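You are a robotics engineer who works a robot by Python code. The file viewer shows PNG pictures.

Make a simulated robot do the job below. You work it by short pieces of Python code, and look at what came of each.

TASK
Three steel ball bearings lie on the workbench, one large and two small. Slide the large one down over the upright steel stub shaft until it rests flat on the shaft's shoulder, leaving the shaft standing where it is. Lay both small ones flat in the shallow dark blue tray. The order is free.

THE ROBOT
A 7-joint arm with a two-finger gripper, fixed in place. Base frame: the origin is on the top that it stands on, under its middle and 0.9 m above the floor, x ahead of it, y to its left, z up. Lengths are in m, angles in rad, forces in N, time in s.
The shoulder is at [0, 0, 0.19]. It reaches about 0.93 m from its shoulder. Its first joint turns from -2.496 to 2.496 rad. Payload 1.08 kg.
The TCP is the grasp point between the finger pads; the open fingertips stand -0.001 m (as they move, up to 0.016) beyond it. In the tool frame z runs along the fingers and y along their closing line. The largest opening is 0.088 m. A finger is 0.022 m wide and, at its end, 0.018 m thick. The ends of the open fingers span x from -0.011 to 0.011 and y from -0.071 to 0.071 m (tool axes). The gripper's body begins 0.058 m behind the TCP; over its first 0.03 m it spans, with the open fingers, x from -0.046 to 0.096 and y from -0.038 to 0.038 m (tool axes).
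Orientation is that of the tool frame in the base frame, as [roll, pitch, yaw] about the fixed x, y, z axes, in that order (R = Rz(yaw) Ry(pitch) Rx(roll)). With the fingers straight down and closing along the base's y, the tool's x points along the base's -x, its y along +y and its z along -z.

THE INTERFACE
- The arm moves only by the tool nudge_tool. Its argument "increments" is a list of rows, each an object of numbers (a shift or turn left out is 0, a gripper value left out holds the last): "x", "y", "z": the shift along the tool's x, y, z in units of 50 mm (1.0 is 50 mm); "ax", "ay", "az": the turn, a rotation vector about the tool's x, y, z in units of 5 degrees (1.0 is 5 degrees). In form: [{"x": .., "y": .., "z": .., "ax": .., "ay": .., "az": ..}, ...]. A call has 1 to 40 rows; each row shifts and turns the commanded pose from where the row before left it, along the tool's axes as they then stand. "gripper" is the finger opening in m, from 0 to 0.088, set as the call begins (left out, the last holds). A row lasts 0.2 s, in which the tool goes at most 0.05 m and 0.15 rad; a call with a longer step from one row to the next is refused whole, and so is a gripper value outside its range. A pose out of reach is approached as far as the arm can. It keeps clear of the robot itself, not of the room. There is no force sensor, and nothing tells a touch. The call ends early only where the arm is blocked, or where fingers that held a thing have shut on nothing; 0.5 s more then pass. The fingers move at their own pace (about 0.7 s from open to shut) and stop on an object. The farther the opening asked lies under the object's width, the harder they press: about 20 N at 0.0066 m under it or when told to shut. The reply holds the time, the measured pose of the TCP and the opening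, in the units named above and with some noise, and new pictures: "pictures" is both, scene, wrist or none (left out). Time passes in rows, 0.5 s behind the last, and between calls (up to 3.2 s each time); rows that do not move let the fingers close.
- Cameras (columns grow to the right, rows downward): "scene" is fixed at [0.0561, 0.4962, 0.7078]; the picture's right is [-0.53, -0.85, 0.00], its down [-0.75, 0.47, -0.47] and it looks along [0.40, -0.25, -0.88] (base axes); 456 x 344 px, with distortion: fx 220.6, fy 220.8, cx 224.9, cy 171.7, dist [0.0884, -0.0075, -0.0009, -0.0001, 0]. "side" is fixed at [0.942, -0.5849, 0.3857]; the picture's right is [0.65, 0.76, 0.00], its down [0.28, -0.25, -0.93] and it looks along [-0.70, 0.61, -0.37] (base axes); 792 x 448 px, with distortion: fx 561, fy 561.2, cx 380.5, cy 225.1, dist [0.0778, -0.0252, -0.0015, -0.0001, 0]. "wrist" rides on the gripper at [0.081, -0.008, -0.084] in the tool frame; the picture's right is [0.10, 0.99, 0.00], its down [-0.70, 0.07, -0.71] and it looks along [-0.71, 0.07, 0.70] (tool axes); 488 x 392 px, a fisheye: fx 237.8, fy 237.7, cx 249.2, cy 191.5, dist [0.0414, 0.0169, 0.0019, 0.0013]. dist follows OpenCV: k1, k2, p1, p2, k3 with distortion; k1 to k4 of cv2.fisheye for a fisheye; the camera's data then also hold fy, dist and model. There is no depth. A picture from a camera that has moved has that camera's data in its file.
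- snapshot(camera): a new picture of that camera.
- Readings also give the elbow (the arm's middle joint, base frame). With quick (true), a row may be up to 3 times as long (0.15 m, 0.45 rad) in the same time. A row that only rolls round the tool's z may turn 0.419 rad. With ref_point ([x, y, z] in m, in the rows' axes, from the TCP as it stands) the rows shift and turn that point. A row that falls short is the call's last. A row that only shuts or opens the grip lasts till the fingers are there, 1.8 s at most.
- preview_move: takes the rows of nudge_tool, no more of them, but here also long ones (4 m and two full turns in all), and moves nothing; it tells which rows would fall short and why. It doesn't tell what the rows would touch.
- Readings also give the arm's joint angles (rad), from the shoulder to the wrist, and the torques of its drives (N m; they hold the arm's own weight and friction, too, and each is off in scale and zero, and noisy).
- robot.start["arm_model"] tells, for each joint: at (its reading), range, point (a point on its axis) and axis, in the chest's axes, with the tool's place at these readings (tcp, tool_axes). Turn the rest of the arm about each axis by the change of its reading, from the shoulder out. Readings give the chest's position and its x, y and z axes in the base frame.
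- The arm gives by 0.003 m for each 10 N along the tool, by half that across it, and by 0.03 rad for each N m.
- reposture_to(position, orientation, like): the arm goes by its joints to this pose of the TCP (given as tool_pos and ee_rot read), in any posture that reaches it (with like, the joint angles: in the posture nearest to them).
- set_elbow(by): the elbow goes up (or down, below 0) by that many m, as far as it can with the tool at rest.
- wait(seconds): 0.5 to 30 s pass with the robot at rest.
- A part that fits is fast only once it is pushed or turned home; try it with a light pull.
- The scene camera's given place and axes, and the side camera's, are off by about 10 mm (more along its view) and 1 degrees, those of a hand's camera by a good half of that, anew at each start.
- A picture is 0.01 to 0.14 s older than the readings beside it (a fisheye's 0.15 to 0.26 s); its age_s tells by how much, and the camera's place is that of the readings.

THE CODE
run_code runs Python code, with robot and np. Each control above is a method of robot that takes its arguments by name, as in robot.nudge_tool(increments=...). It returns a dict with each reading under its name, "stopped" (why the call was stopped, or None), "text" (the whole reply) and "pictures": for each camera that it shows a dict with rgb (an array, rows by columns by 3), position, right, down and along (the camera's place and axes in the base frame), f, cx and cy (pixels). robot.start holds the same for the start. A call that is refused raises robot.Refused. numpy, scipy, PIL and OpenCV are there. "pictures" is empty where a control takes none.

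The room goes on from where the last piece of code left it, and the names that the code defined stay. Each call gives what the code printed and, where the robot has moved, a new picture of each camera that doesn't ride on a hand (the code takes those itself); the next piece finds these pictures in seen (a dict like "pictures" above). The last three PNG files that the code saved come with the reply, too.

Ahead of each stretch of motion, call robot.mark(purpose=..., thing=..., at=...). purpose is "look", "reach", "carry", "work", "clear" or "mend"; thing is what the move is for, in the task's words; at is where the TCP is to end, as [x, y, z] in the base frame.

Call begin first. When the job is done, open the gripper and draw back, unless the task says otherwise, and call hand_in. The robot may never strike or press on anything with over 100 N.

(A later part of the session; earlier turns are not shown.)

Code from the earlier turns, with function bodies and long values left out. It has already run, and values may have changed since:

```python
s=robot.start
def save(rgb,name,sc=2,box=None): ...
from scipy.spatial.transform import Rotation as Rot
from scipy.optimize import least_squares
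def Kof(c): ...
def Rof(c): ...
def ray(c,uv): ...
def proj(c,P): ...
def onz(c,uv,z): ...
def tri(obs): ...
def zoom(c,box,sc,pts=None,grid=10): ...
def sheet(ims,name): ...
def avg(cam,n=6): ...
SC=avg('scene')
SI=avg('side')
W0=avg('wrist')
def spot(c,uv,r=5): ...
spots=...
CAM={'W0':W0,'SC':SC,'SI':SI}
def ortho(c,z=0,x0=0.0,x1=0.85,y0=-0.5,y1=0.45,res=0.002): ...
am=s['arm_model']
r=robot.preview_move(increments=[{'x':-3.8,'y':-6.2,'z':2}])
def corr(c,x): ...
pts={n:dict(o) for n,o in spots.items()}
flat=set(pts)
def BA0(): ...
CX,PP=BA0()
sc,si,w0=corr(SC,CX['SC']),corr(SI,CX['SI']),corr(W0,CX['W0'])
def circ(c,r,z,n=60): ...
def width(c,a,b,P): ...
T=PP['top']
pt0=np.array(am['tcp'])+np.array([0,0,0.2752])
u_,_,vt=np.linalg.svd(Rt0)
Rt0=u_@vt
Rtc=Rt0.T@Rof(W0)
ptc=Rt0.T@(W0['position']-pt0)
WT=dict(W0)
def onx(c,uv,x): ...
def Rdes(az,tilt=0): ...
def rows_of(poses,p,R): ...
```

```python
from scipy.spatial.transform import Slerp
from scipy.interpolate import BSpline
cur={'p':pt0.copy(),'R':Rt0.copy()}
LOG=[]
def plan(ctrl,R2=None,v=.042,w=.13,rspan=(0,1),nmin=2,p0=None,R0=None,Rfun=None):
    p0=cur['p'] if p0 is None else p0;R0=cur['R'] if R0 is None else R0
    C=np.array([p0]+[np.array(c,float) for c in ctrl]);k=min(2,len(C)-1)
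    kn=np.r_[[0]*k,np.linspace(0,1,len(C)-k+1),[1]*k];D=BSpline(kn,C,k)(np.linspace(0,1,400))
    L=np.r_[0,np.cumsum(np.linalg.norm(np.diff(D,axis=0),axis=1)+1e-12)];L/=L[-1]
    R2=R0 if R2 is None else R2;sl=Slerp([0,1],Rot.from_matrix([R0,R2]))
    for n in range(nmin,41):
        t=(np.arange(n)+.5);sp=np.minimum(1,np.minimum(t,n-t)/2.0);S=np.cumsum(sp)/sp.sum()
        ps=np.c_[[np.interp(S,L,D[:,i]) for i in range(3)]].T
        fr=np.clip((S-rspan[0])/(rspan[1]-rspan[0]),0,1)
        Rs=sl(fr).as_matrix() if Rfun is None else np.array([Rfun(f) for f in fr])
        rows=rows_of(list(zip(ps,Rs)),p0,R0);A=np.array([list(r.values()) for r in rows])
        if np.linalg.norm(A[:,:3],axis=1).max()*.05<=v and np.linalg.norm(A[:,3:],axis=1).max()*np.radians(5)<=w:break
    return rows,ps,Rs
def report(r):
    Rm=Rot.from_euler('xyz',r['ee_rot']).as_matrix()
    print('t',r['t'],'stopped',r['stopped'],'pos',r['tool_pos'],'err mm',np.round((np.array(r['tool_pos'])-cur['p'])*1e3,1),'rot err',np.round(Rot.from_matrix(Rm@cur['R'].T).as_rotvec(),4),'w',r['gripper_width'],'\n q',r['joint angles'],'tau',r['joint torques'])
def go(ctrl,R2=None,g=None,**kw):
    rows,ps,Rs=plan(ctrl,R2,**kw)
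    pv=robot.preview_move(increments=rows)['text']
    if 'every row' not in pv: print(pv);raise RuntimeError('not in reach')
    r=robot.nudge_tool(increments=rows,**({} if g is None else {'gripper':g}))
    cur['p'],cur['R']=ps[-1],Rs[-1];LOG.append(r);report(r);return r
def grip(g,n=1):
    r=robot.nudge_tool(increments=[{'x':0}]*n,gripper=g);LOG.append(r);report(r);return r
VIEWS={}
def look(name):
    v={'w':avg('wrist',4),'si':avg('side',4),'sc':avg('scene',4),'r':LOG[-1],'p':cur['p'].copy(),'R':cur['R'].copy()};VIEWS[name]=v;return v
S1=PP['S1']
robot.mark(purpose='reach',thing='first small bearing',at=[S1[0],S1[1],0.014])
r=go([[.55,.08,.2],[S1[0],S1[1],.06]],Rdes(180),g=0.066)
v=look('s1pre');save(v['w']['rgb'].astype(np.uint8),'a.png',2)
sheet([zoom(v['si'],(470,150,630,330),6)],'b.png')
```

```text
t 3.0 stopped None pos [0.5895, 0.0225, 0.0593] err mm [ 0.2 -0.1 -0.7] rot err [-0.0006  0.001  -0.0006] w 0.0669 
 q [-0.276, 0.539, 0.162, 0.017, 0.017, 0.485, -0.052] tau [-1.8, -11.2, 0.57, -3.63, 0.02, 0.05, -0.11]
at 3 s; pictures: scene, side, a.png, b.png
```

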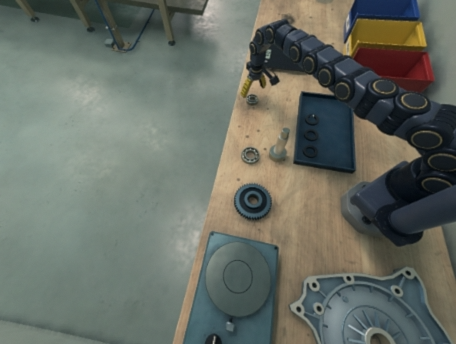

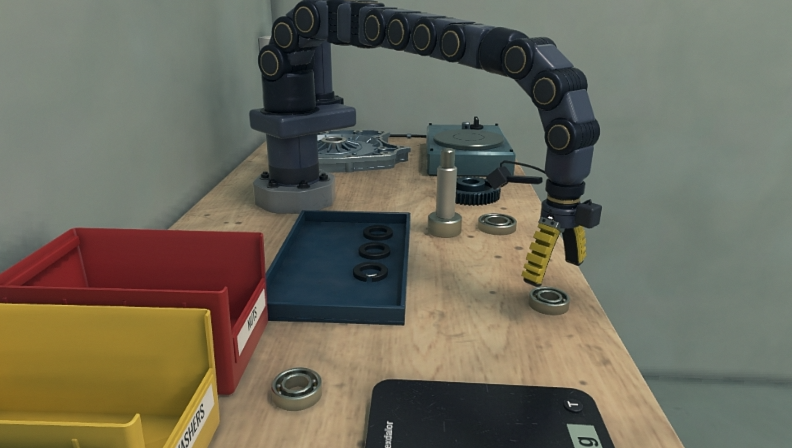

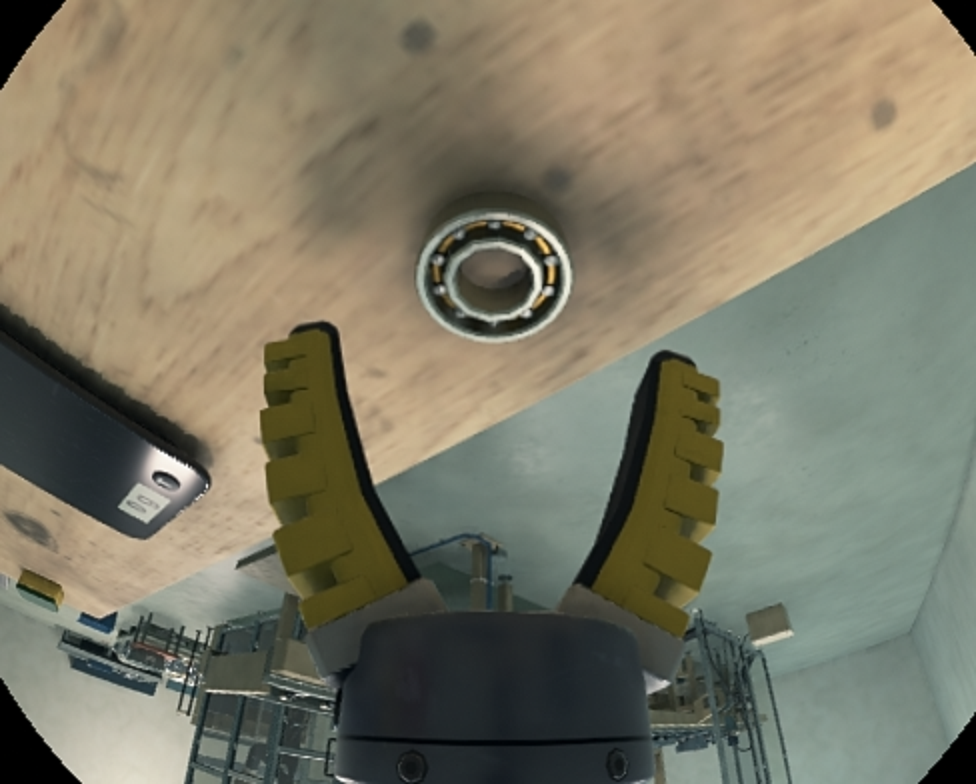

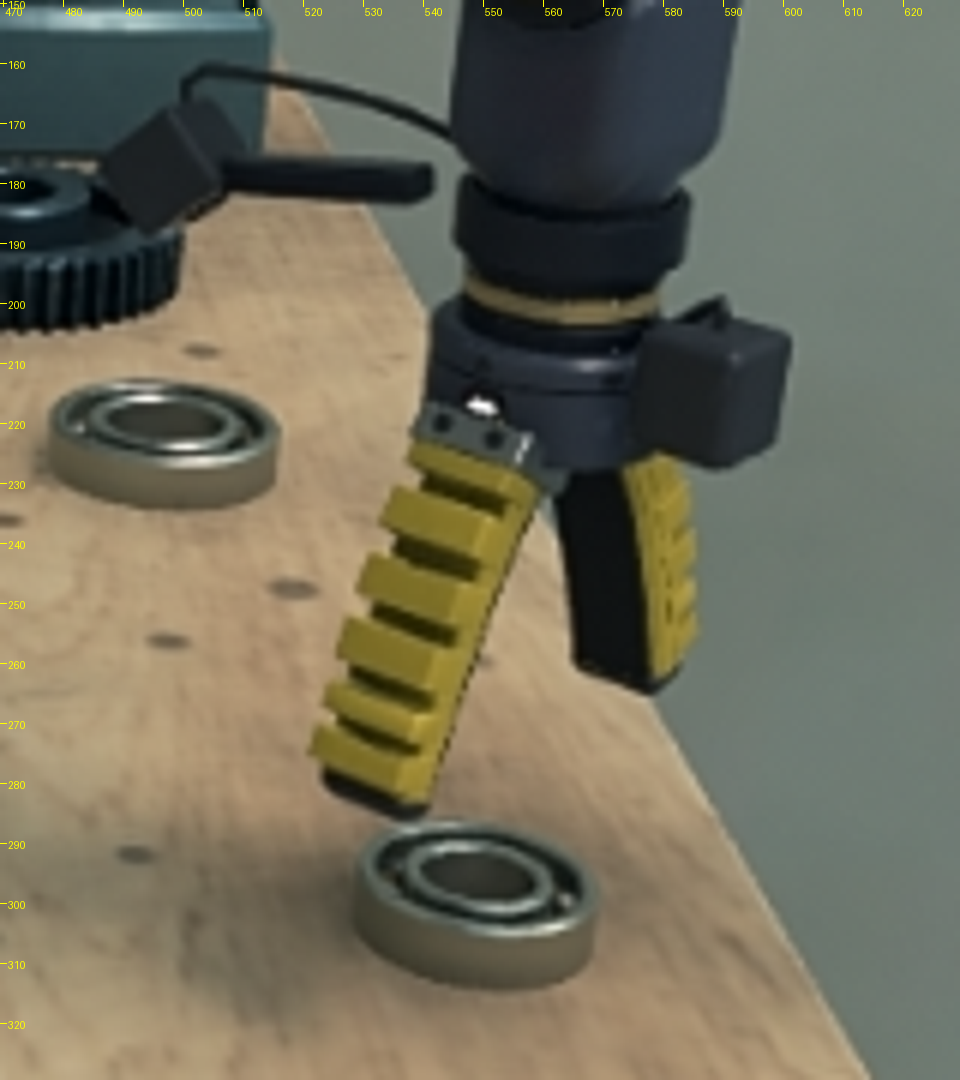

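```python
from scipy.ndimage import map_coordinates, gaussian_filter
v=VIEWS['s1pre'];CAM['W1']=v['w']
pts['E']['W1']=spot(v['w'],(209,18),13);pts['D']['W1']=spot(v['w'],(441.5,57.5),11)
pts['F']={'W1':spot(v['w'],(278.5,90),10),'W0':spot(W0,(90,140),3)};flat.add('F')
w1=corr(v['w'],CX['W0'])
for n in 'DE':print(n,onz(w1,pts[n]['W1'],0),PP[n])
print(onz(w1,(247.3,137.5),.0135))
wt=corr(WT,CX['W0'])
print('fingers',onx(wt,[(168,165),(173,190),(180,220),(188,245),(208,288),(329,180),(325,205),(318,235),(308,262),(294,290)],0.011))
print('tip',onx(wt,[(160,160.5),(335,175.5)],0.011),onx(wt,[(160,160.5),(335,175.5)],0.007))
sheet([zoom(v['w'],(195,85,300,185),8,np.r_[proj(w1,circ(S1,.025,.0135)),proj(w1,circ(S1,.025,0))])],'a.png')
sheet([zoom(v['w'],(120,150,220,300),6),zoom(v['w'],(280,150,380,300),6)],'b.png')
G=lambda v,P:np.array(P)@v['R'].T+v['p']
tp=[[x,y,z] for x in(-.011,.011) for y in(-.038,.038) for z in(0,.005,.01)]
sheet([zoom(v['si'],(510,235,600,300),12,proj(si,G(v,tp)))],'c.png')
```

```text
D [[0.5106 0.1408 0.    ]] [0.5098 0.1437 0.    ]
E [[ 0.5195 -0.0078  0.    ]] [ 0.5193 -0.0072 -0.    ]
[[0.5879 0.0208 0.0135]]
fingers [[ 0.011  -0.0379 -0.0006]
 [ 0.011  -0.0317 -0.0162]
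 [ 0.011  -0.0258 -0.0312]
 [ 0.011  -0.0211 -0.0416]
 [ 0.011  -0.0128 -0.0564]
 [ 0.011   0.0385 -0.0018]
 [ 0.011   0.0324 -0.0183]
 [ 0.011   0.026  -0.0341]
 [ 0.011   0.0202 -0.0457]
 [ 0.011   0.0141 -0.056 ]]
tip [[ 0.011  -0.0426  0.0023]
 [ 0.011   0.0428  0.0021]] [[ 0.007  -0.0446  0.0072]
 [ 0.007   0.0457  0.007 ]]
at 3 s; pictures: a.png, b.png, c.png
```

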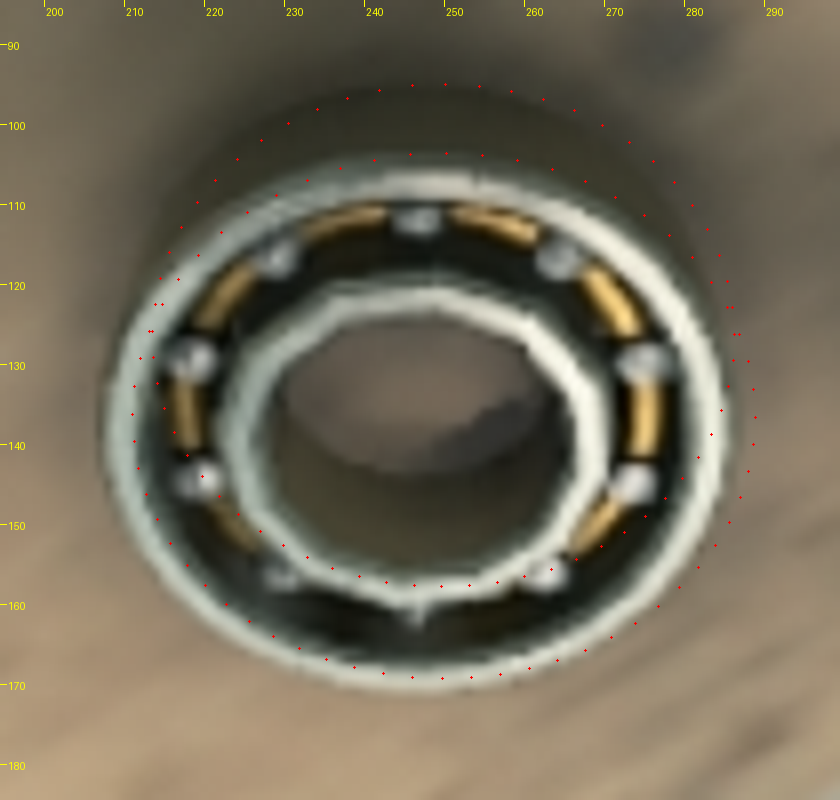

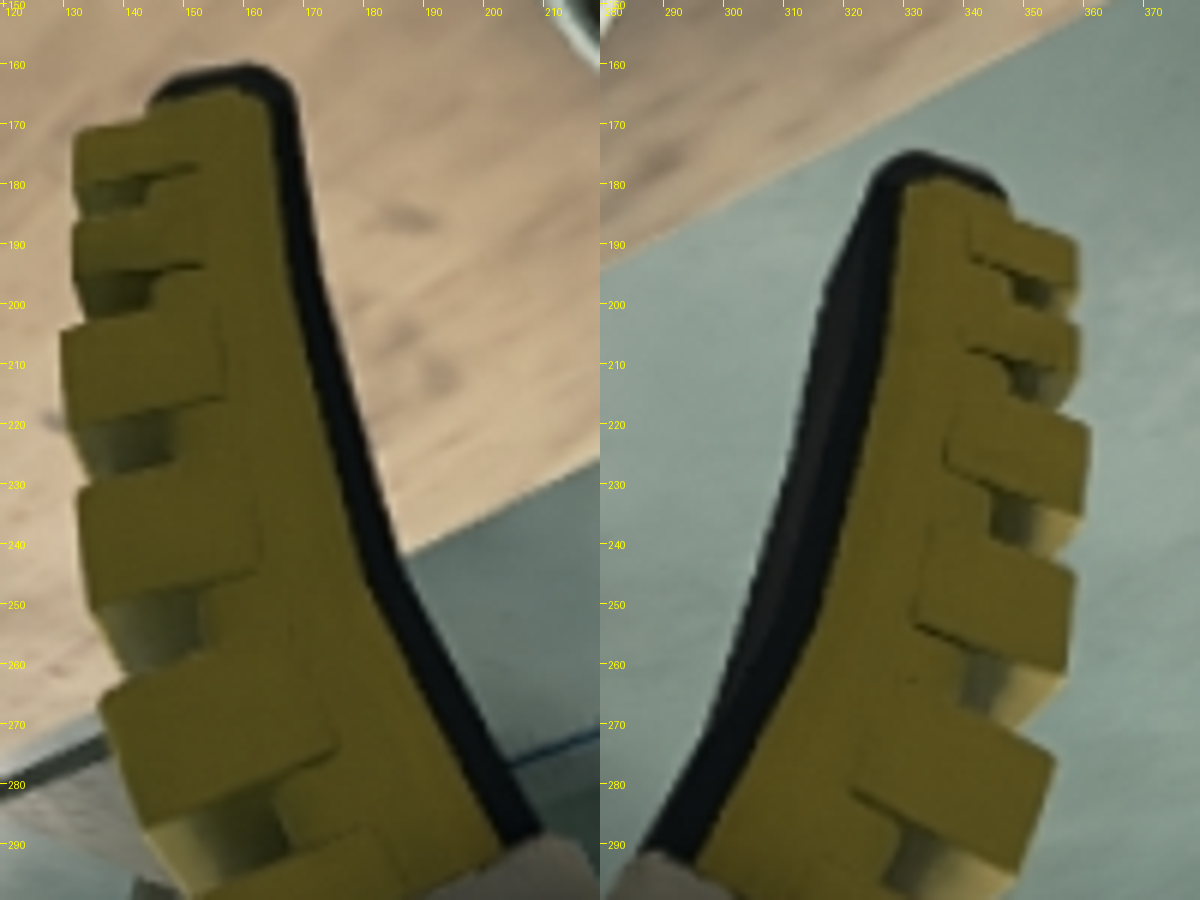

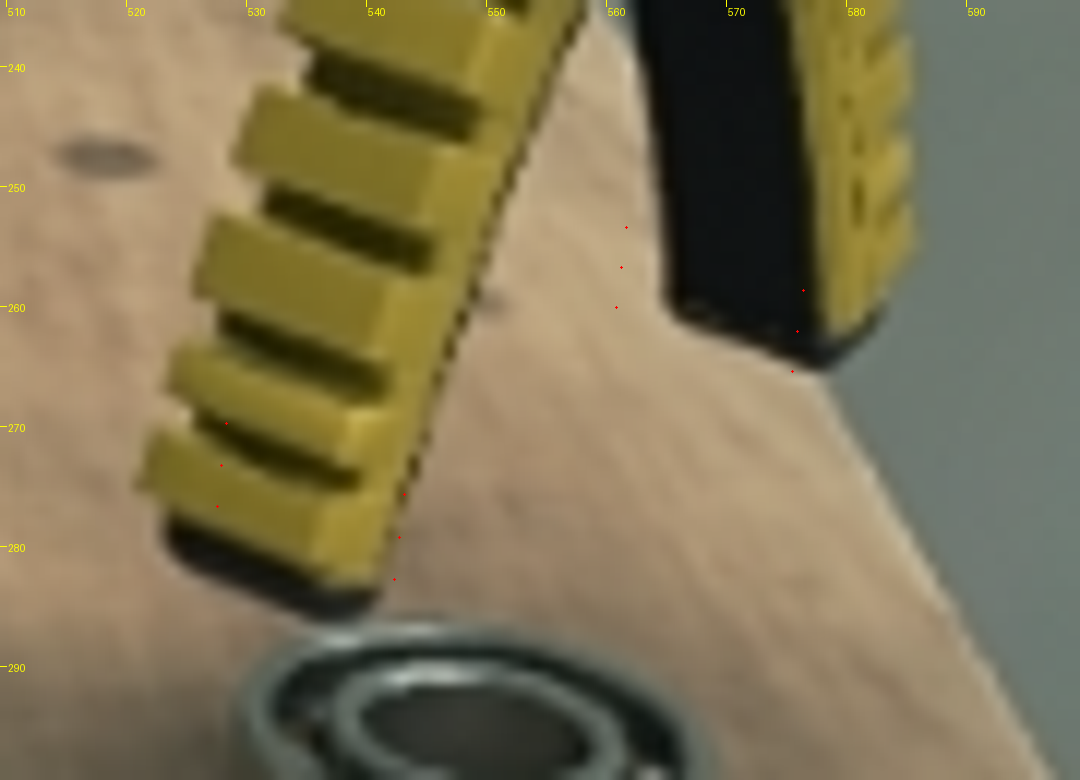

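```python
pts['S1']['W1']=(246.9,140.5)
TOOL={'W0':(pt0,Rt0)}
def toolpose(c):
    R=Rof(c)@Rtc.T;return c['position']-R@ptc,R
print(toolpose(CAM['W1']),VIEWS['s1pre']['p'])
fing=[ # tool-frame features: (view, wrist uv, side uv, x known)
 ('s1pre',(327.5,176),(565.6,261),0.0105),('s1pre',(317.5,197),(577.8,265.2),-0.0105)]
sym=[((92.5,191.5),(392.5,213)),((153,321.5),(341,325.5)),((131.5,171.5),(359,190)),((129.5,205),(361,221)),((135.5,267),(355.5,276.5)),((205,287),(293,291))]
def BA(verbose=True,extra=None):
    names=list(pts);wv=[k for k in CAM if k[0]=='W']
    free=[n for n in names if n not in flat]
    X0=np.concatenate([CX['W0'],CX['SC'],CX['SI'],np.zeros(6*len(wv))]+[tri([(CAM[k],u) for k,u in pts[n].items()])[0] for n in free])
    loc={n:{k:(ray(CAM[k],u)@Rof(CAM[k]))[0] for k,u in pts[n].items()} for n in names}
    ob={k:[n for n in names if k in pts[n]] for k in CAM}
    idx={k:np.array([names.index(n) for n in ob[k]],int) for k in CAM};LD={k:np.array([loc[n][k] for n in ob[k]]).reshape(-1,3) for k in CAM}
    sg=np.array([.3 if n in flat else .6 for n in names]);fi=[names.index(n) for n in free]
    def cams(X):
        cs={'SC':corr(SC,X[6:12]),'SI':corr(SI,X[12:18])}
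        for i,k in enumerate(wv):cs[k]=corr(CAM[k],X[:6]+X[18+6*i:24+6*i])
        return cs
    def points(X,cs):
        A=np.zeros((len(names),2,2));b=np.zeros((len(names),2))
        for k,c in cs.items():
            d=LD[k]@Rof(c).T;t=-c['position'][2]/d[:,2];Q=c['position']+d*t[:,None]
            M=(np.eye(2)-d[:,:2,None]*d[:,None,:2])*((c['f']/t)**2)[:,None,None]
            A[idx[k]]+=M;b[idx[k]]+=np.einsum('nij,nj->ni',M,Q[:,:2])
        P=np.c_[np.linalg.solve(A,b[...,None])[...,0],np.zeros(len(names))];P[fi]=X[18+6*len(wv):].reshape(-1,3);return P
    def f(X):
        cs=cams(X);r=[X[:3]/.004,X[3:6]/.007,X[6:9]/[.006,.006,.01],X[9:12]/.012,X[12:15]/[.006,.006,.01],X[15:18]/.012]
        r.append((X[18:18+6*len(wv)].reshape(-1,6)/([.0003]*3+[.0008]*3)).ravel())
        P=points(X,cs)
        for k,c in cs.items():
            q=(P[idx[k]]-c['position'])@Rof(c);q/=np.linalg.norm(q,axis=1,keepdims=True)
            r.append(((q-LD[k])*c['f']/sg[idx[k]][:,None]).ravel())
        Z=lambda n:P[names.index(n),2]
        r.append(np.array([Z('S1')-Z('S2'),Z('t1')-Z('t2'),Z('t1')-Z('t3')])/.0005)
        wt=corr(WT,X[:6])
        for vn,uw,us,x in fing:
            p,R=toolpose(VIEWS[vn]['w']);r.append((proj(cs['SI'],onx(wt,uw,x)@R.T+p)[0]-us)/1.)
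        a=onx(wt,[q[0] for q in sym],.011);b=onx(wt,[q[1] for q in sym],.011)
        r+=[(a[:,1]+b[:,1])/.0007,(a[:,2]-b[:,2])/.0007,(onx(wt,[(119,172),(368,192)],.0105)[:,2]+.001)/.0015]
        return np.concatenate(r)
    o=least_squares(f,X0,loss='soft_l1',f_scale=1.5,x_scale=.001);X=o.x;cs=cams(X);P=points(X,cs)
    sd=np.sqrt(np.diag(np.linalg.inv(o.jac.T@o.jac)))
    if verbose:print('cost',o.cost,len(o.fun),'\n',X[:18].reshape(3,6),'\nsd',sd[:6],'\nviews',X[18:18+6*len(wv)].reshape(-1,6)*1e3,'\n',np.round(o.fun[-18:],1))
    return {'W0':X[:6],'SC':X[6:12],'SI':X[12:18]},dict(zip(names,P)),cs
CX,PP,cs=BA();print({n:PP[n] for n in PP if n not in flat})
```

```text
(array([0.5877, 0.0209, 0.0594]), array([[-1.    , -0.001 , -0.0028],
       [-0.001 ,  1.    , -0.0002],
       [ 0.0028, -0.0002, -1.    ]])) [0.5893 0.0226 0.06  ]
cost 14.347072509472387 165 
 [[-0.0002 -0.0037 -0.0057  0.      0.005  -0.0039]
 [ 0.0006  0.003  -0.0044 -0.0164  0.0008  0.0172]
 [-0.0038 -0.001  -0.004  -0.0009  0.0007  0.003 ]] 
sd [0.0003 0.0007 0.0009 0.0033 0.0019 0.0018] 
views [[-0.0612  0.018  -0.0178 -0.0215 -0.1618 -0.0797]
 [ 0.0884  0.0915 -0.0012 -0.0722  0.1554  0.0528]] 
 [-0.4 -1.8  1.8  1.7 -0.1  0.5 -0.6  0.1  0.3 -0.1 -0.2 -0.2  0.6  0.1
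 -0.4  0.4 -0.6 -0.8]
{'L': array([0.3643, 0.1903, 0.015 ]), 'S1': array([0.5847, 0.0205, 0.0139]), 'S2': array([ 0.5168, -0.3384,  0.0139]), 'top': array([0.3152, 0.1051, 0.1487]), 't1': array([ 0.4952, -0.1626,  0.0262]), 't2': array([0.2532, 0.0787, 0.0262]), 't3': array([ 0.1135, -0.0636,  0.0262])}
at 3 s; pictures: none, as the robot has not moved
```

```python
for i in range(3):
    w=robot.snapshot(camera='wrist');c=w['pictures']['wrist'];print(toolpose(c)[0],c['age_s'],spot(c,(209,18),13),spot(c,(441.5,57.5),11))
print(pts['E']['W1'],pts['D']['W1']);print(LOG[-1]['text'])
```

```text
[0.5877 0.0209 0.0594] 0.183 [208.3978  18.1852] [441.1442  56.653 ]
[0.5877 0.0209 0.0594] 0.183 [208.425   18.2009] [441.1082  56.7085]
[0.5877 0.0209 0.0594] 0.183 [208.4175  18.2456] [441.1249  56.6661]
[208.4103  18.1741] [441.1192  56.6813]
t: 3.0
tool_pos: [0.5895, 0.0225, 0.0593]
ee_rot: [-3.141, -0.001, 3.141]
gripper_width: 0.0669
joint angles: [-0.276, 0.539, 0.162, 0.017, 0.017, 0.485, -0.052]
joint torques: [-1.8, -11.2, 0.57, -3.63, 0.02, 0.05, -0.11]
elbow: [0.4094, 0.0292, 0.3286]
joints allow a turn about the tool's z of: [2.967, -3.142]
chest position: [-0.0001, 0.0, 0.2753]
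chest axes: [[1.0, 0.0, 0.0], [0.0, 1.0, 0.0], [0.0, 0.0, 1.0]]
at 3 s; pictures: none, as the robot has not moved
```

```python
tgt=np.r_[cur['p'][:2]+[-.0025,-.0004],.0172]
robot.mark(purpose='reach',thing='first small bearing',at=list(tgt))
go([tgt],v=.02)
grip(.038)
v=look('s1grip');print(toolpose(v['w'])[0]-cur['p'],Rot.from_matrix(toolpose(v['w'])[1]@cur['R'].T).as_rotvec())
save(v['w']['rgb'].astype(np.uint8),'a.png',2)
sheet([zoom(v['si'],(490,230,610,340),8)],'b.png')
```

```text
t 4.1 stopped None pos [0.5878, 0.0229, 0.0184] err mm [1.  0.7 1.2] rot err [-0.0026 -0.002  -0.0006] w 0.0669 
 q [-0.262, 0.574, 0.154, 0.005, 0.047, 0.468, -0.049] tau [-1.19, -11.01, 0.69, -2.76, 0.11, -0.06, -0.09]
t 5.7 stopped None pos [0.588, 0.023, 0.018] err mm [1.2 0.8 0.8] rot err [-0.0026 -0.002  -0.0006] w 0.0464 
 q [-0.262, 0.576, 0.152, 0.003, 0.047, 0.468, -0.049] tau [-1.39, -10.59, 0.56, -2.67, 0.11, -0.24, -0.1]
[ 0.0001 -0.0014 -0.0005] [-0.0001 -0.0011  0.0006]
at 6 s; pictures: scene, side, a.png, b.png
```

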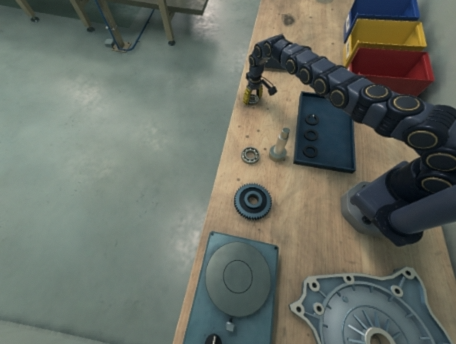

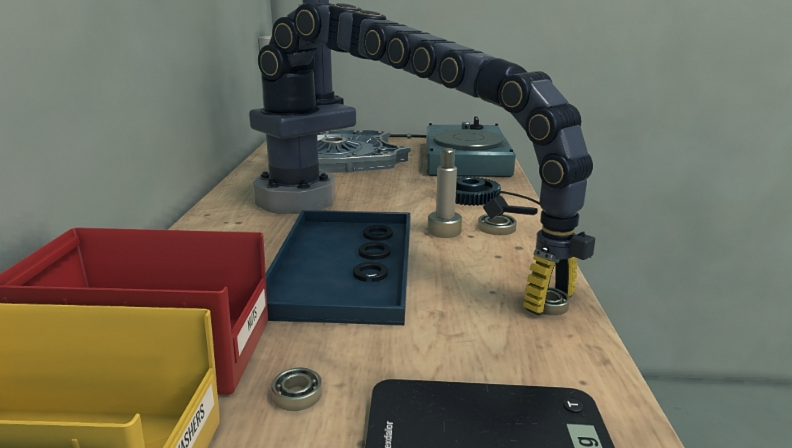

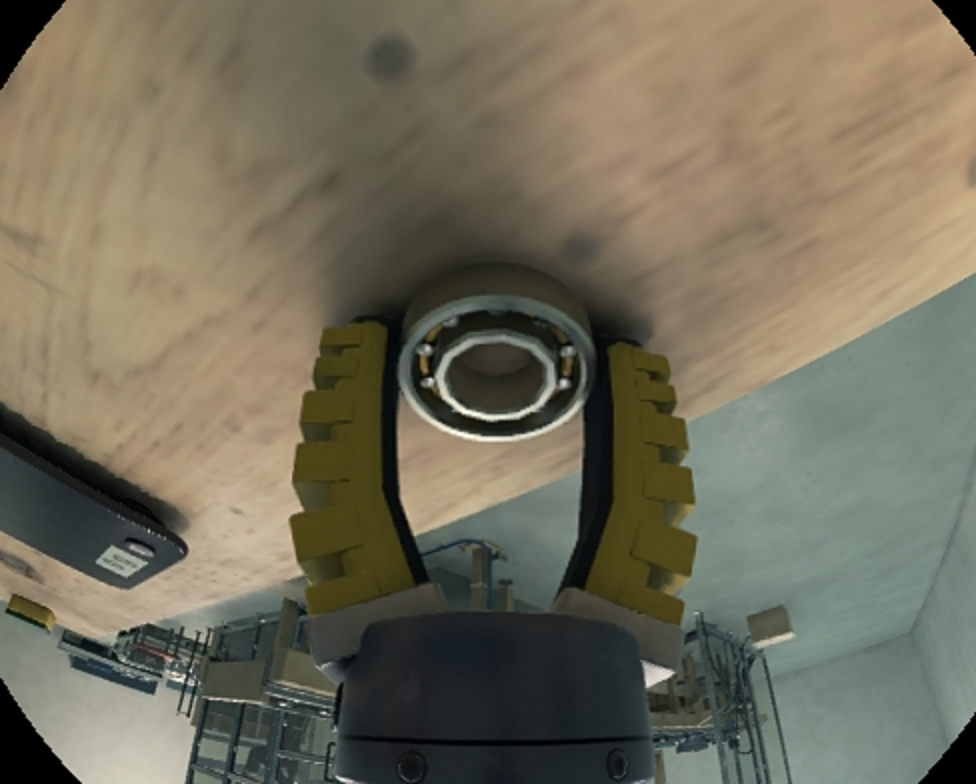

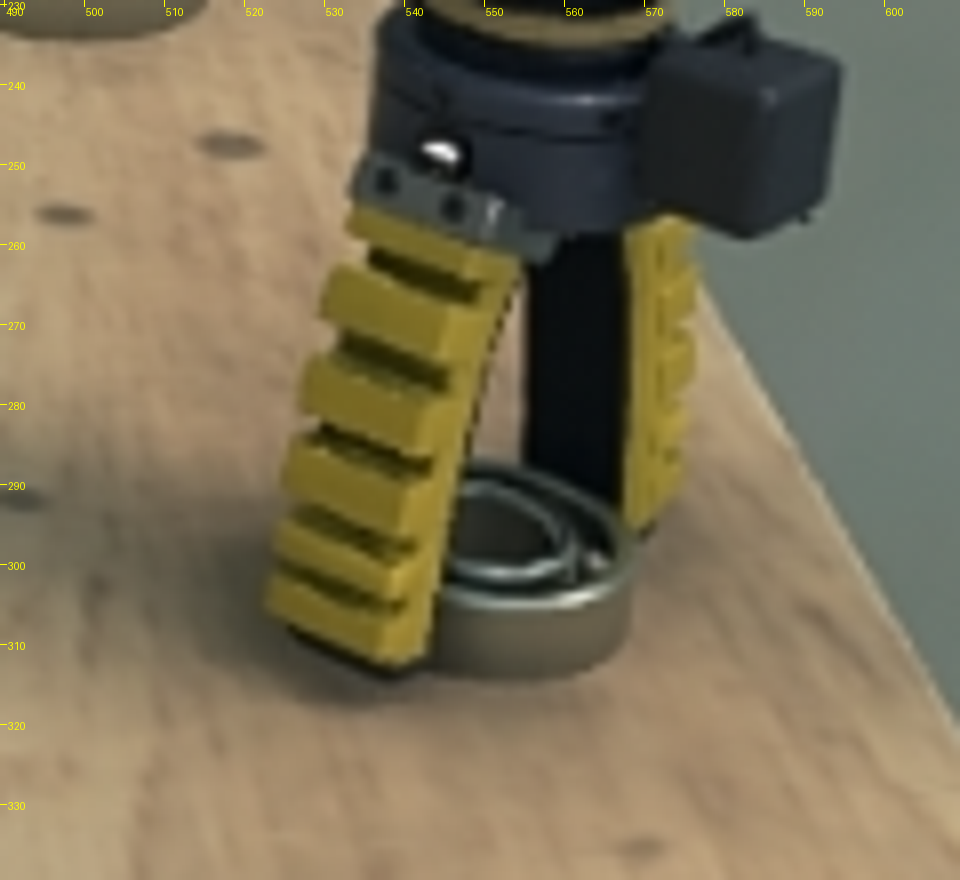

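```python
T1=np.array([.275,-.127])
robot.mark(purpose='carry',thing='first small bearing',at=[T1[0],T1[1],.022])
p=cur['p']
go([[p[0],p[1],.10],[T1[0],T1[1],.10],[T1[0],T1[1],.038]],v=.038)
v=look('s1tray');print(toolpose(v['w'])[0]-cur['p'],Rot.from_matrix(toolpose(v['w'])[1]@cur['R'].T).as_rotvec())
save(v['w']['rgb'].astype(np.uint8),'a.png',2)
sheet([zoom(v['si'],(270,170,420,300),7)],'b.png')
si=corr(SI,CX['SI']);sc=corr(SC,CX['SC'])
t2=PP['t2'];uu=(PP['t1']-t2);uu/=np.linalg.norm(uu);vv=PP['t3']-t2;vv/=np.linalg.norm(vv)
q=t2+.005*uu+.005*vv
sheet([zoom(np.clip(SI['rgb']*3,0,255),(380,205,415,235),24,proj(si,[[q[0],q[1],z] for z in (0,.005,.01,.0262)]),grid=5)],'c.png')
```

```text
t 7.5 stopped stopped in row 8: the held thing left the tool; the commanded pose is now the measured one pos [0.4166, -0.0602, 0.0994] err mm [141.6  66.8  61.4] rot err [ 0.0006 -0.004   0.0016] w 0.038 
 q [-0.068, 0.269, 0.265, 0.419, -0.595, 0.223, 0.152] tau [-1.68, -8.49, -0.91, -1.37, 0.16, -0.1, -0.14]
[0.1421 0.0666 0.0631] [-0.0011 -0.006   0.0011]
at 8 s; pictures: scene, side, a.png, b.png, c.png
```

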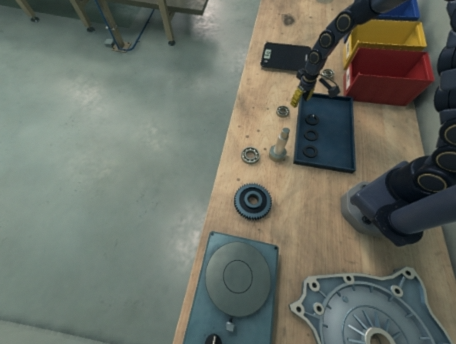

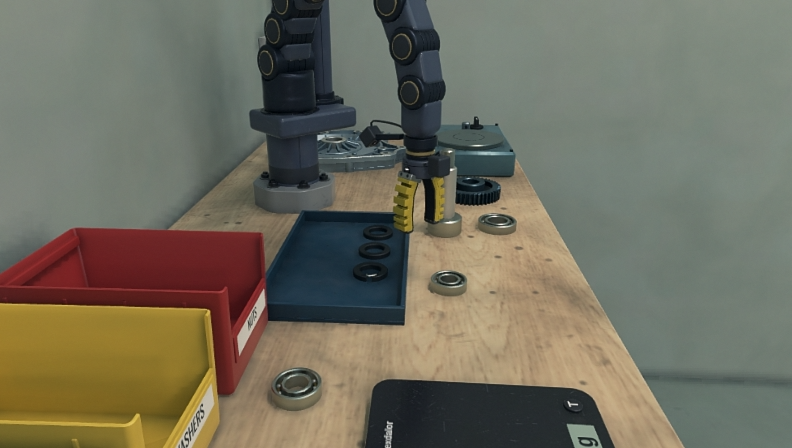

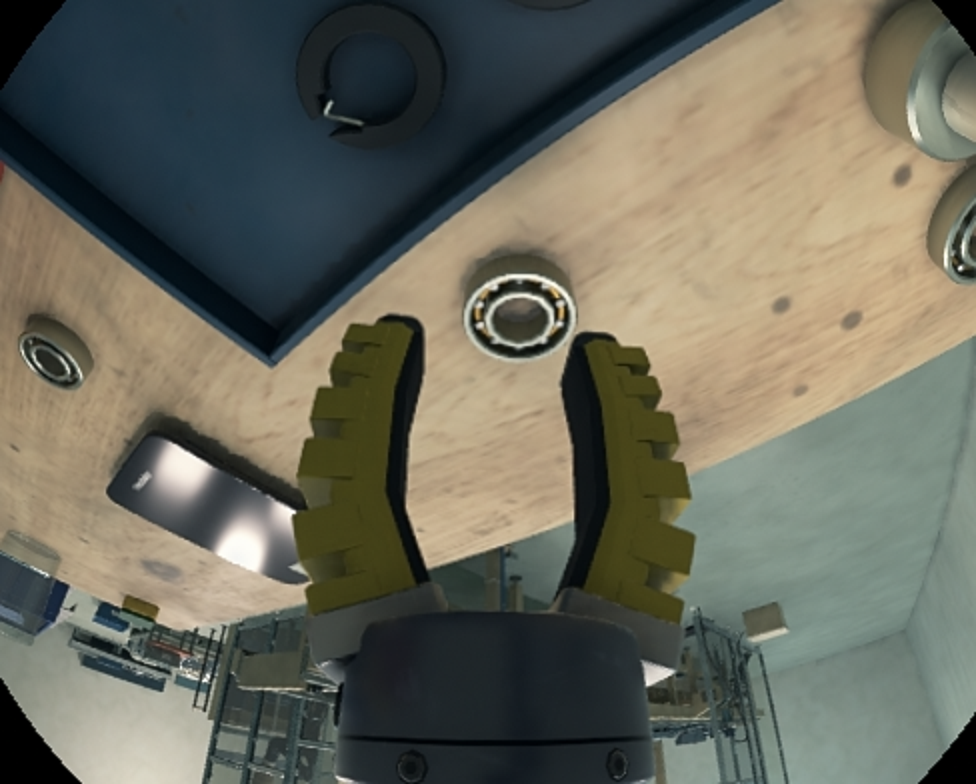

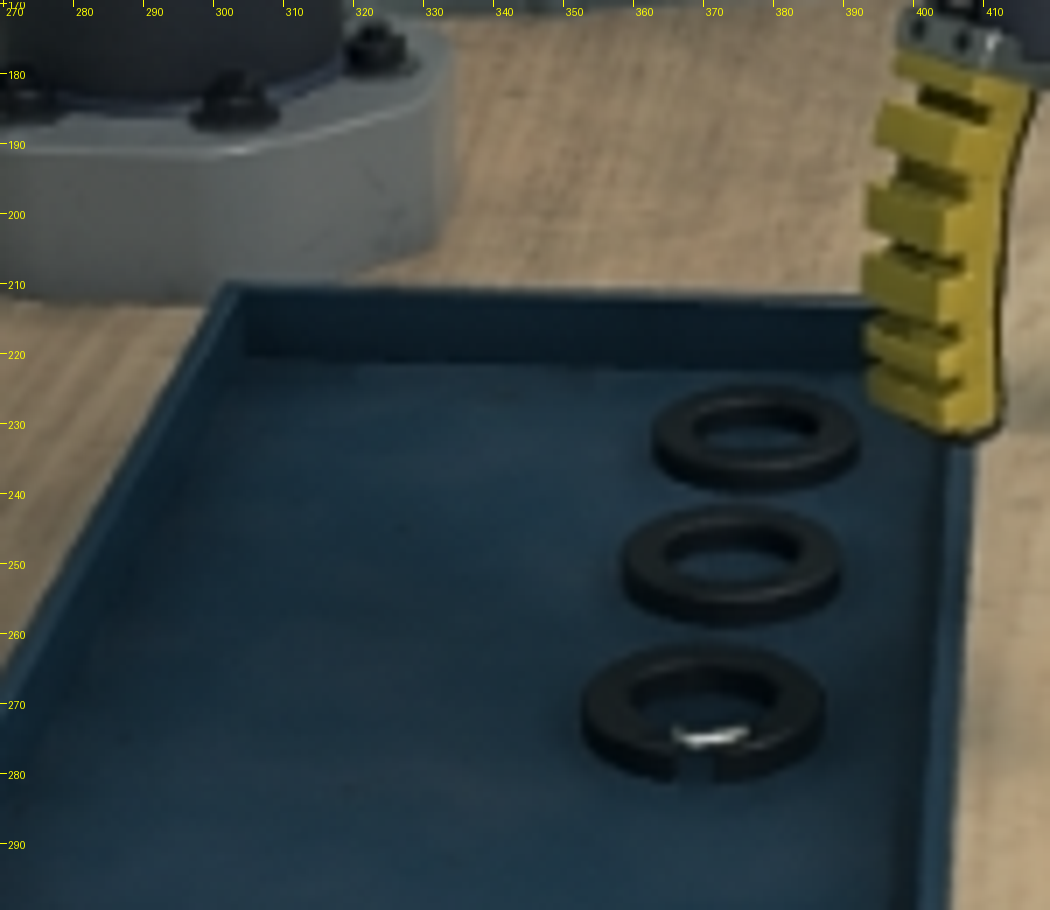

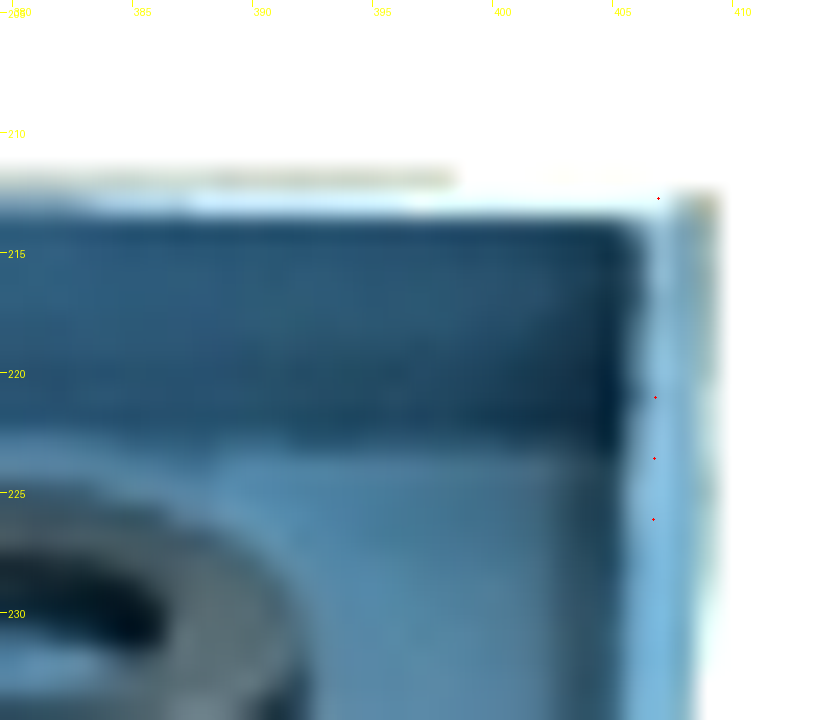

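```python
v=VIEWS['s1tray'];r=LOG[-1]
pm=np.array(r['tool_pos']);pc,Rc=toolpose(v['w']);print(pm,pc)
cur['p']=(pm+pc)/2;cur['R']=Rot.from_matrix([Rc,Rot.from_euler('xyz',r['ee_rot']).as_matrix()]).mean().as_matrix();v['p'],v['R']=cur['p'].copy(),cur['R'].copy()
gam=lambda c:255*(np.asarray(c['rgb'])/255)**.55
a=gam(VIEWS['s1grip']['w']);b=gam(v['w'])
sheet([zoom(a,(135,120,360,330),5)],'a.png');sheet([zoom(b,(135,120,360,330),5)],'b.png')
sheet([zoom(np.dstack([a[...,0],b[...,0],b[...,0]]),(135,120,360,330),5)],'c.png')
```

```text
[ 0.4166 -0.0602  0.0994] [ 0.4171 -0.0604  0.1011]
at 8 s; pictures: a.png, b.png, c.png
```

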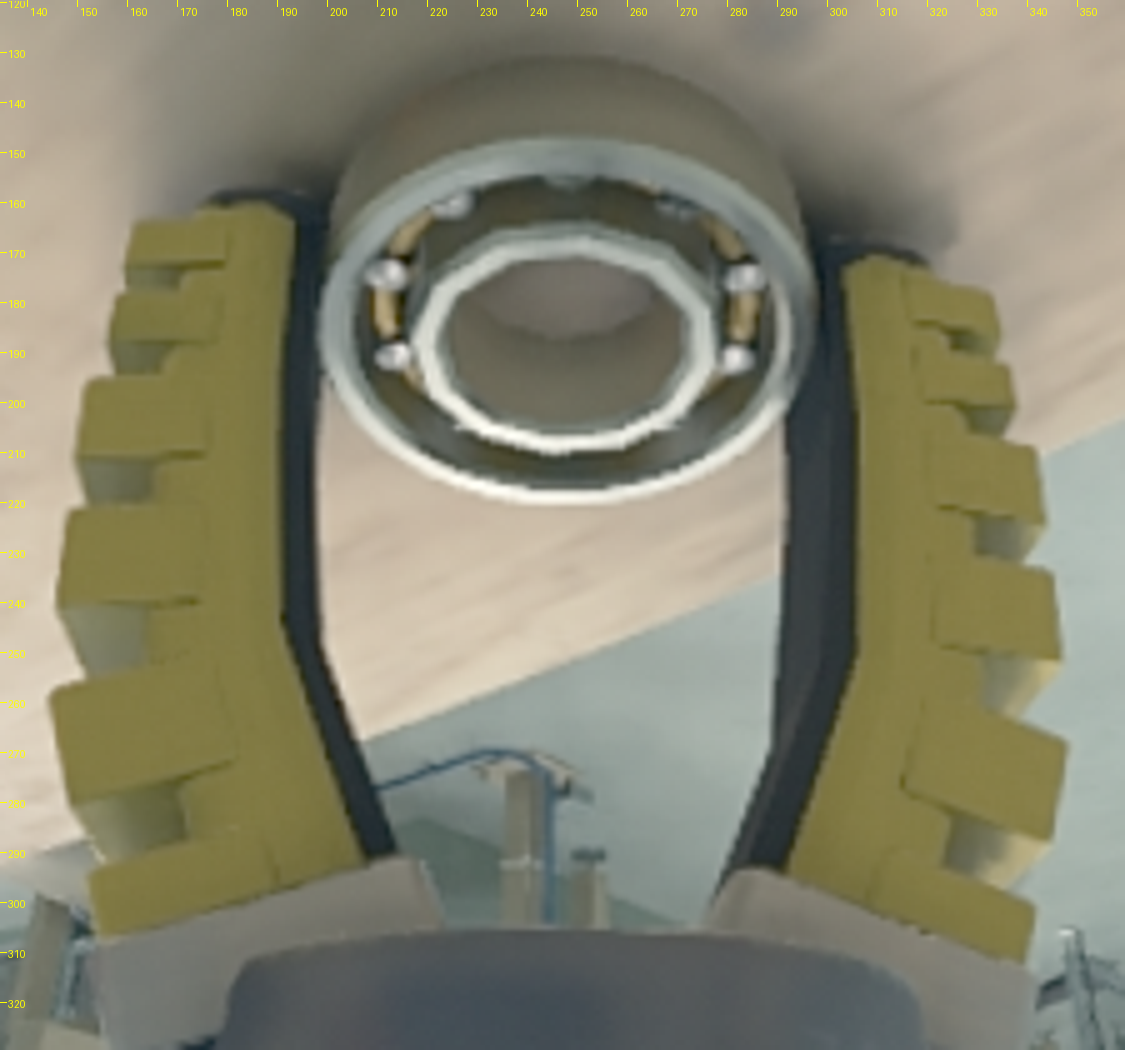

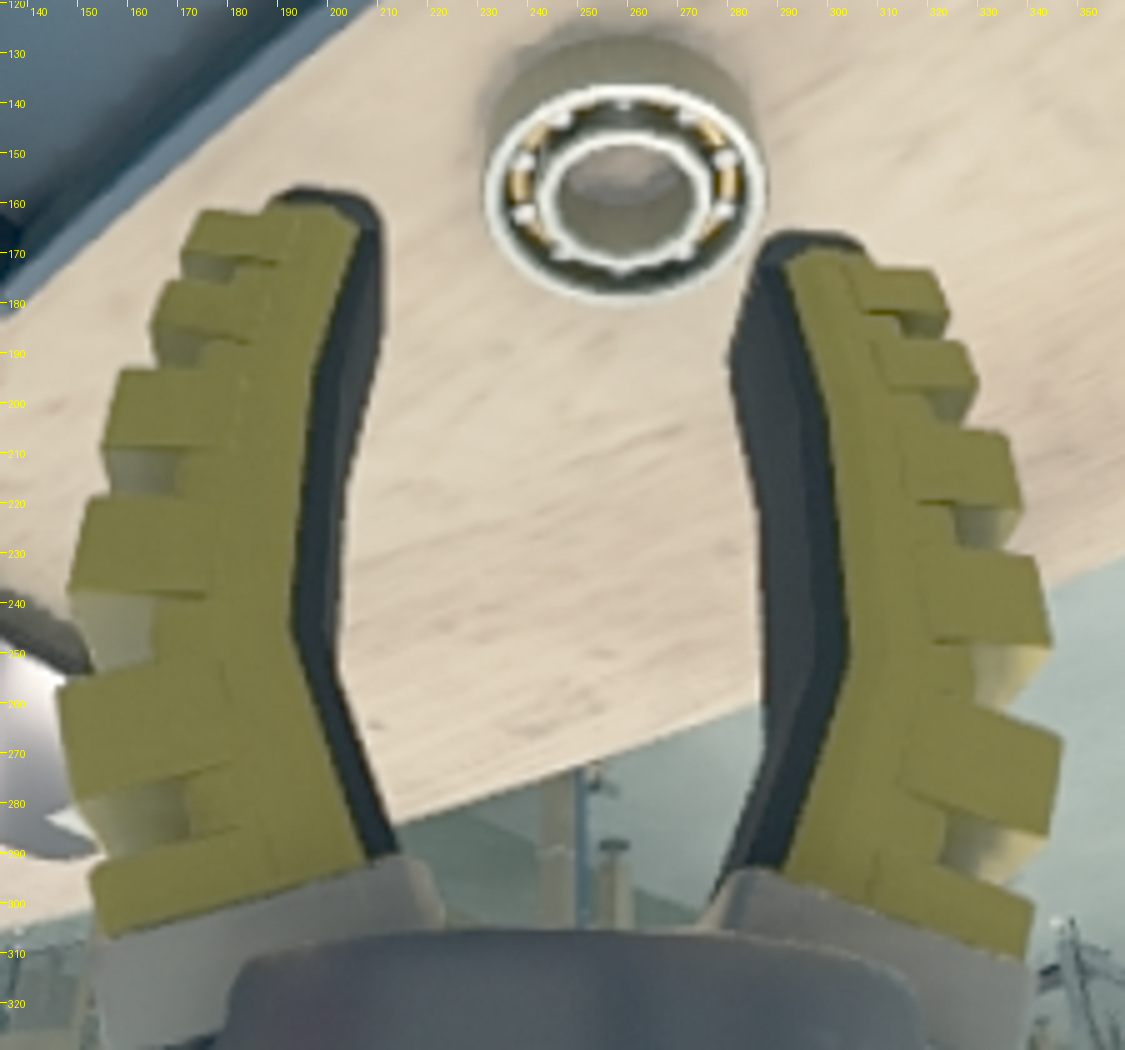

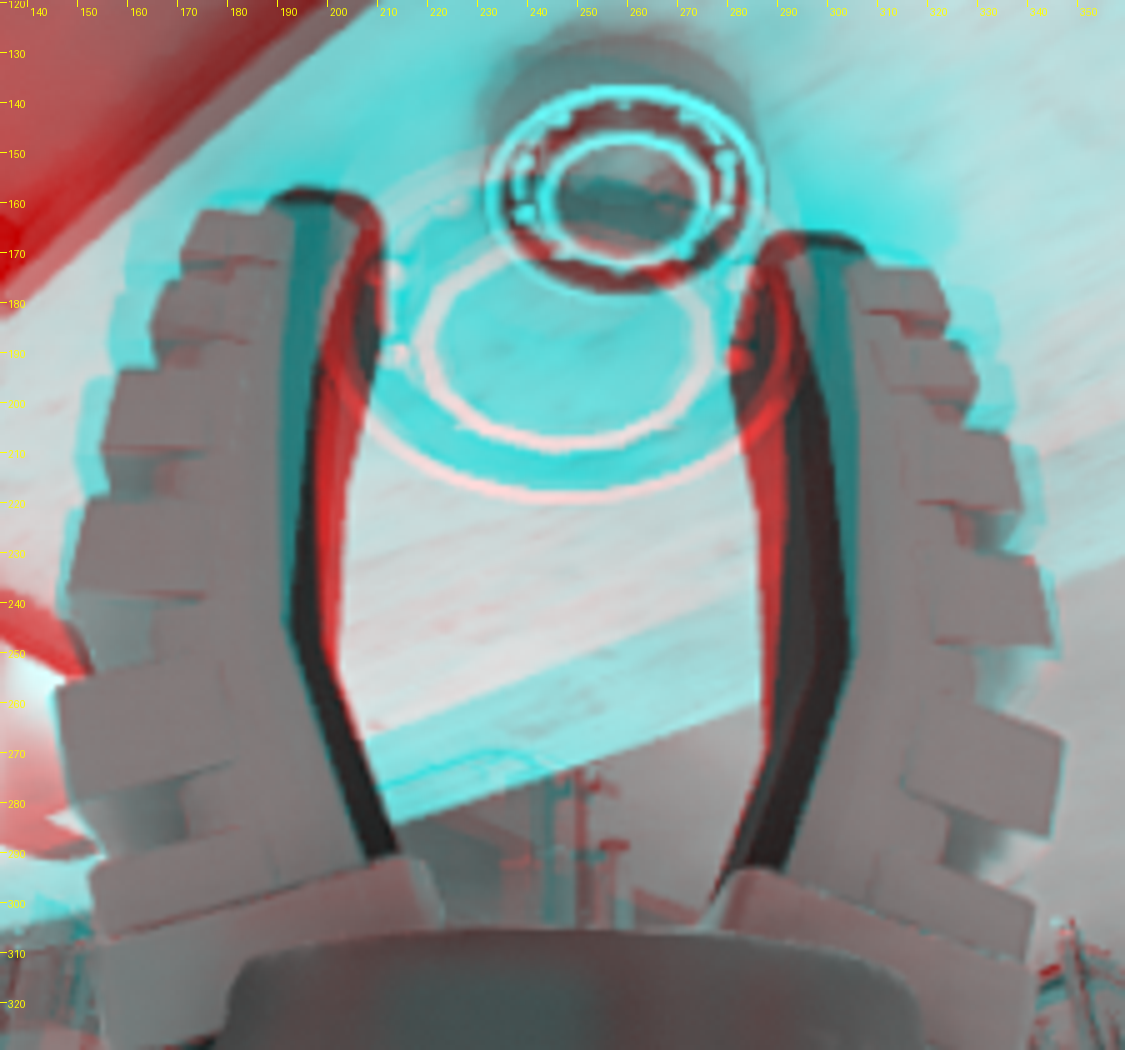

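```python
wt=corr(WT,CX['W0']);print(wt['position'])
def padline(c,side,vs=np.arange(168,288,8)):
    im=np.asarray(c['rgb'],float);ye=(im[...,0]+im[...,1])/2;out=[]
    isy=((im[...,0]+im[...,1])/2>1.9*im[...,2])&(im[...,1]>45)&(abs(im[...,0]-im[...,1])<18)
    for v_ in vs+(8 if side>0 else 0):
        us=np.where(isy[v_])[0];us=us[us<215] if side<0 else us[us>286]
        if len(us)<8:continue
        u=us.max() if side<0 else us.min()
        xs=np.arange(u+3*side,u-4*side,-.05*side);pr=map_coordinates(ye,[np.full(len(xs),v_),xs],order=1);th=(pr[0]+pr.min())/2
        out.append((xs[np.argmax(pr<th)],v_))
    return onx(wt,out,.011)
for n,c in [('open',W0),('.066',VIEWS['s1pre']['w']),('grip',VIEWS['s1grip']['w']),('.038',VIEWS['s1tray']['w'])]:
    for sd in(-1,1):
        P=padline(c,sd);print(n,sd,'z',np.round(P[:,2]*1e3).astype(int),'\n   y',np.round(abs(P[:,1])*1e3,1),'\n   ang',np.round(np.degrees(np.arctan(np.diff(abs(P[:,1]))/np.diff(P[:,2])))).astype(int))
print('bearing in hand',onz(corr(VIEWS['s1grip']['w'],CX['W0']),(247.3,189.5),.0139)-toolpose(VIEWS['s1grip']['w'])[0])
CAM['W2']=VIEWS['s1grip']['w'];CAM['W3']=VIEWS['s1tray']['w']
pts['E']['W2']=spot(CAM['W2'],(195.5,28.5),17);pts['F']['W2']=spot(CAM['W2'],(289.5,122.5),11)
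for n,u in dict(A=(451.5,87.5),B=(391,152.3),C=(426,160),D=(400.3,195)).items():pts[n]['W3']=spot(CAM['W3'],u,7)
w3=corr(CAM['W3'],CX['W0'])
for n in 'ABCD':print(n,onz(w3,pts[n]['W3'],0),PP[n])
print('S1 now',onz(w3,(259.3,160.5),.0139),onz(si,(448,278.5),.0139))
sheet([zoom(CAM['W3'],(0,140,70,210),8),zoom(CAM['W3'],(110,140,180,210),8)],'a.png')
```

```text
[ 0.0873 -0.0086 -0.0855]
open -1 z [-10 -15 -20 -24 -28 -32 -35 -38 -42 -45 -48 -51 -53] 
   y [58.  53.7 49.8 46.2 42.7 39.3 36.2 33.2 30.4 27.6 24.9 22.5 20. ] 
   ang [42 41 40 42 42 42 42 41 42 42 40 42]
open 1 z [ -9 -15 -20 -25 -30 -34 -38 -41 -45 -48 -52 -55] 
   y [59.2 54.1 49.4 45.2 41.2 37.4 33.9 30.6 27.5 24.5 21.6 18.9] 
   ang [41 42 40 42 42 42 41 42 42 42 42]
.066 -1 z [  3  -3  -8 -13 -18 -22 -27 -31 -34 -38 -41 -44 -47 -50 -53] 
   y [42.5 40.5 38.6 37.  35.2 33.3 31.6 30.  28.4 26.9 25.2 23.2 21.5 19.5
 17.8] 
   ang [19 19 18 21 23 23 22 23 23 27 32 30 34 32]
.066 1 z [  1  -5 -11 -16 -21 -26 -30 -34 -38 -41 -45 -48 -52 -55] 
   y [41.8 39.6 37.7 35.9 34.  32.  30.2 28.5 26.7 25.  22.9 20.7 18.8 16.9] 
   ang [20 18 19 22 24 23 23 25 25 31 33 31 32]
grip -1 z [  4  -2  -7 -12 -17 -22 -26 -30 -34 -37 -41 -44 -47 -50 -53] 
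   y [28.  27.6 27.  26.4 25.7 25.1 24.3 23.6 22.9 22.3 21.4 19.9 18.5 17.2
 16. ] 
   ang [ 4  6  7  9  7 11 10 10 10 14 25 24 23 24]
grip 1 z [  5  -1  -7 -12 -17 -22 -26 -30 -34 -38 -42 -45 -48 -52 -55] 
   y [28.  27.4 26.9 26.4 25.6 24.9 24.1 23.4 22.8 22.2 20.9 19.3 17.9 16.5
 15.2] 
   ang [ 6  5  5  9  9 10  9  9  8 20 24 23 23 23]
.038 -1 z [  5  -1  -7 -12 -17 -21 -26 -30 -34 -37 -41 -44 -47 -50 -53] 
   y [22.  22.5 22.8 23.3 23.  22.7 22.5 22.2 21.8 21.6 20.9 19.5 18.2 17.
 15.7] 
   ang [-4 -4 -5  3  4  4  3  6  3 12 23 23 21 24]
.038 1 z [  4  -2  -7 -12 -17 -22 -26 -30 -34 -38 -42 -45 -48 -52 -55] 
   y [21.9 22.3 22.8 23.2 22.9 22.6 22.4 22.1 21.7 21.5 20.4 18.9 17.7 16.4
 15.1] 
   ang [-4 -5 -4  3  3  3  5  5  4 16 24 20 23 22]
bearing in hand [[-0.0004  0.     -0.0028]]
A [[0.3577 0.1246 0.    ]] [0.3608 0.1226 0.    ]
B [[0.4424 0.0932 0.    ]] [0.4443 0.0919 0.    ]
C [[0.4438 0.1471 0.    ]] [0.4457 0.1452 0.    ]
D [[0.5024 0.144  0.    ]] [0.5041 0.1425 0.    ]
S1 now [[ 0.4622 -0.045   0.0139]] [[ 0.4621 -0.0452  0.0139]]
at 8 s; pictures: a.png
```

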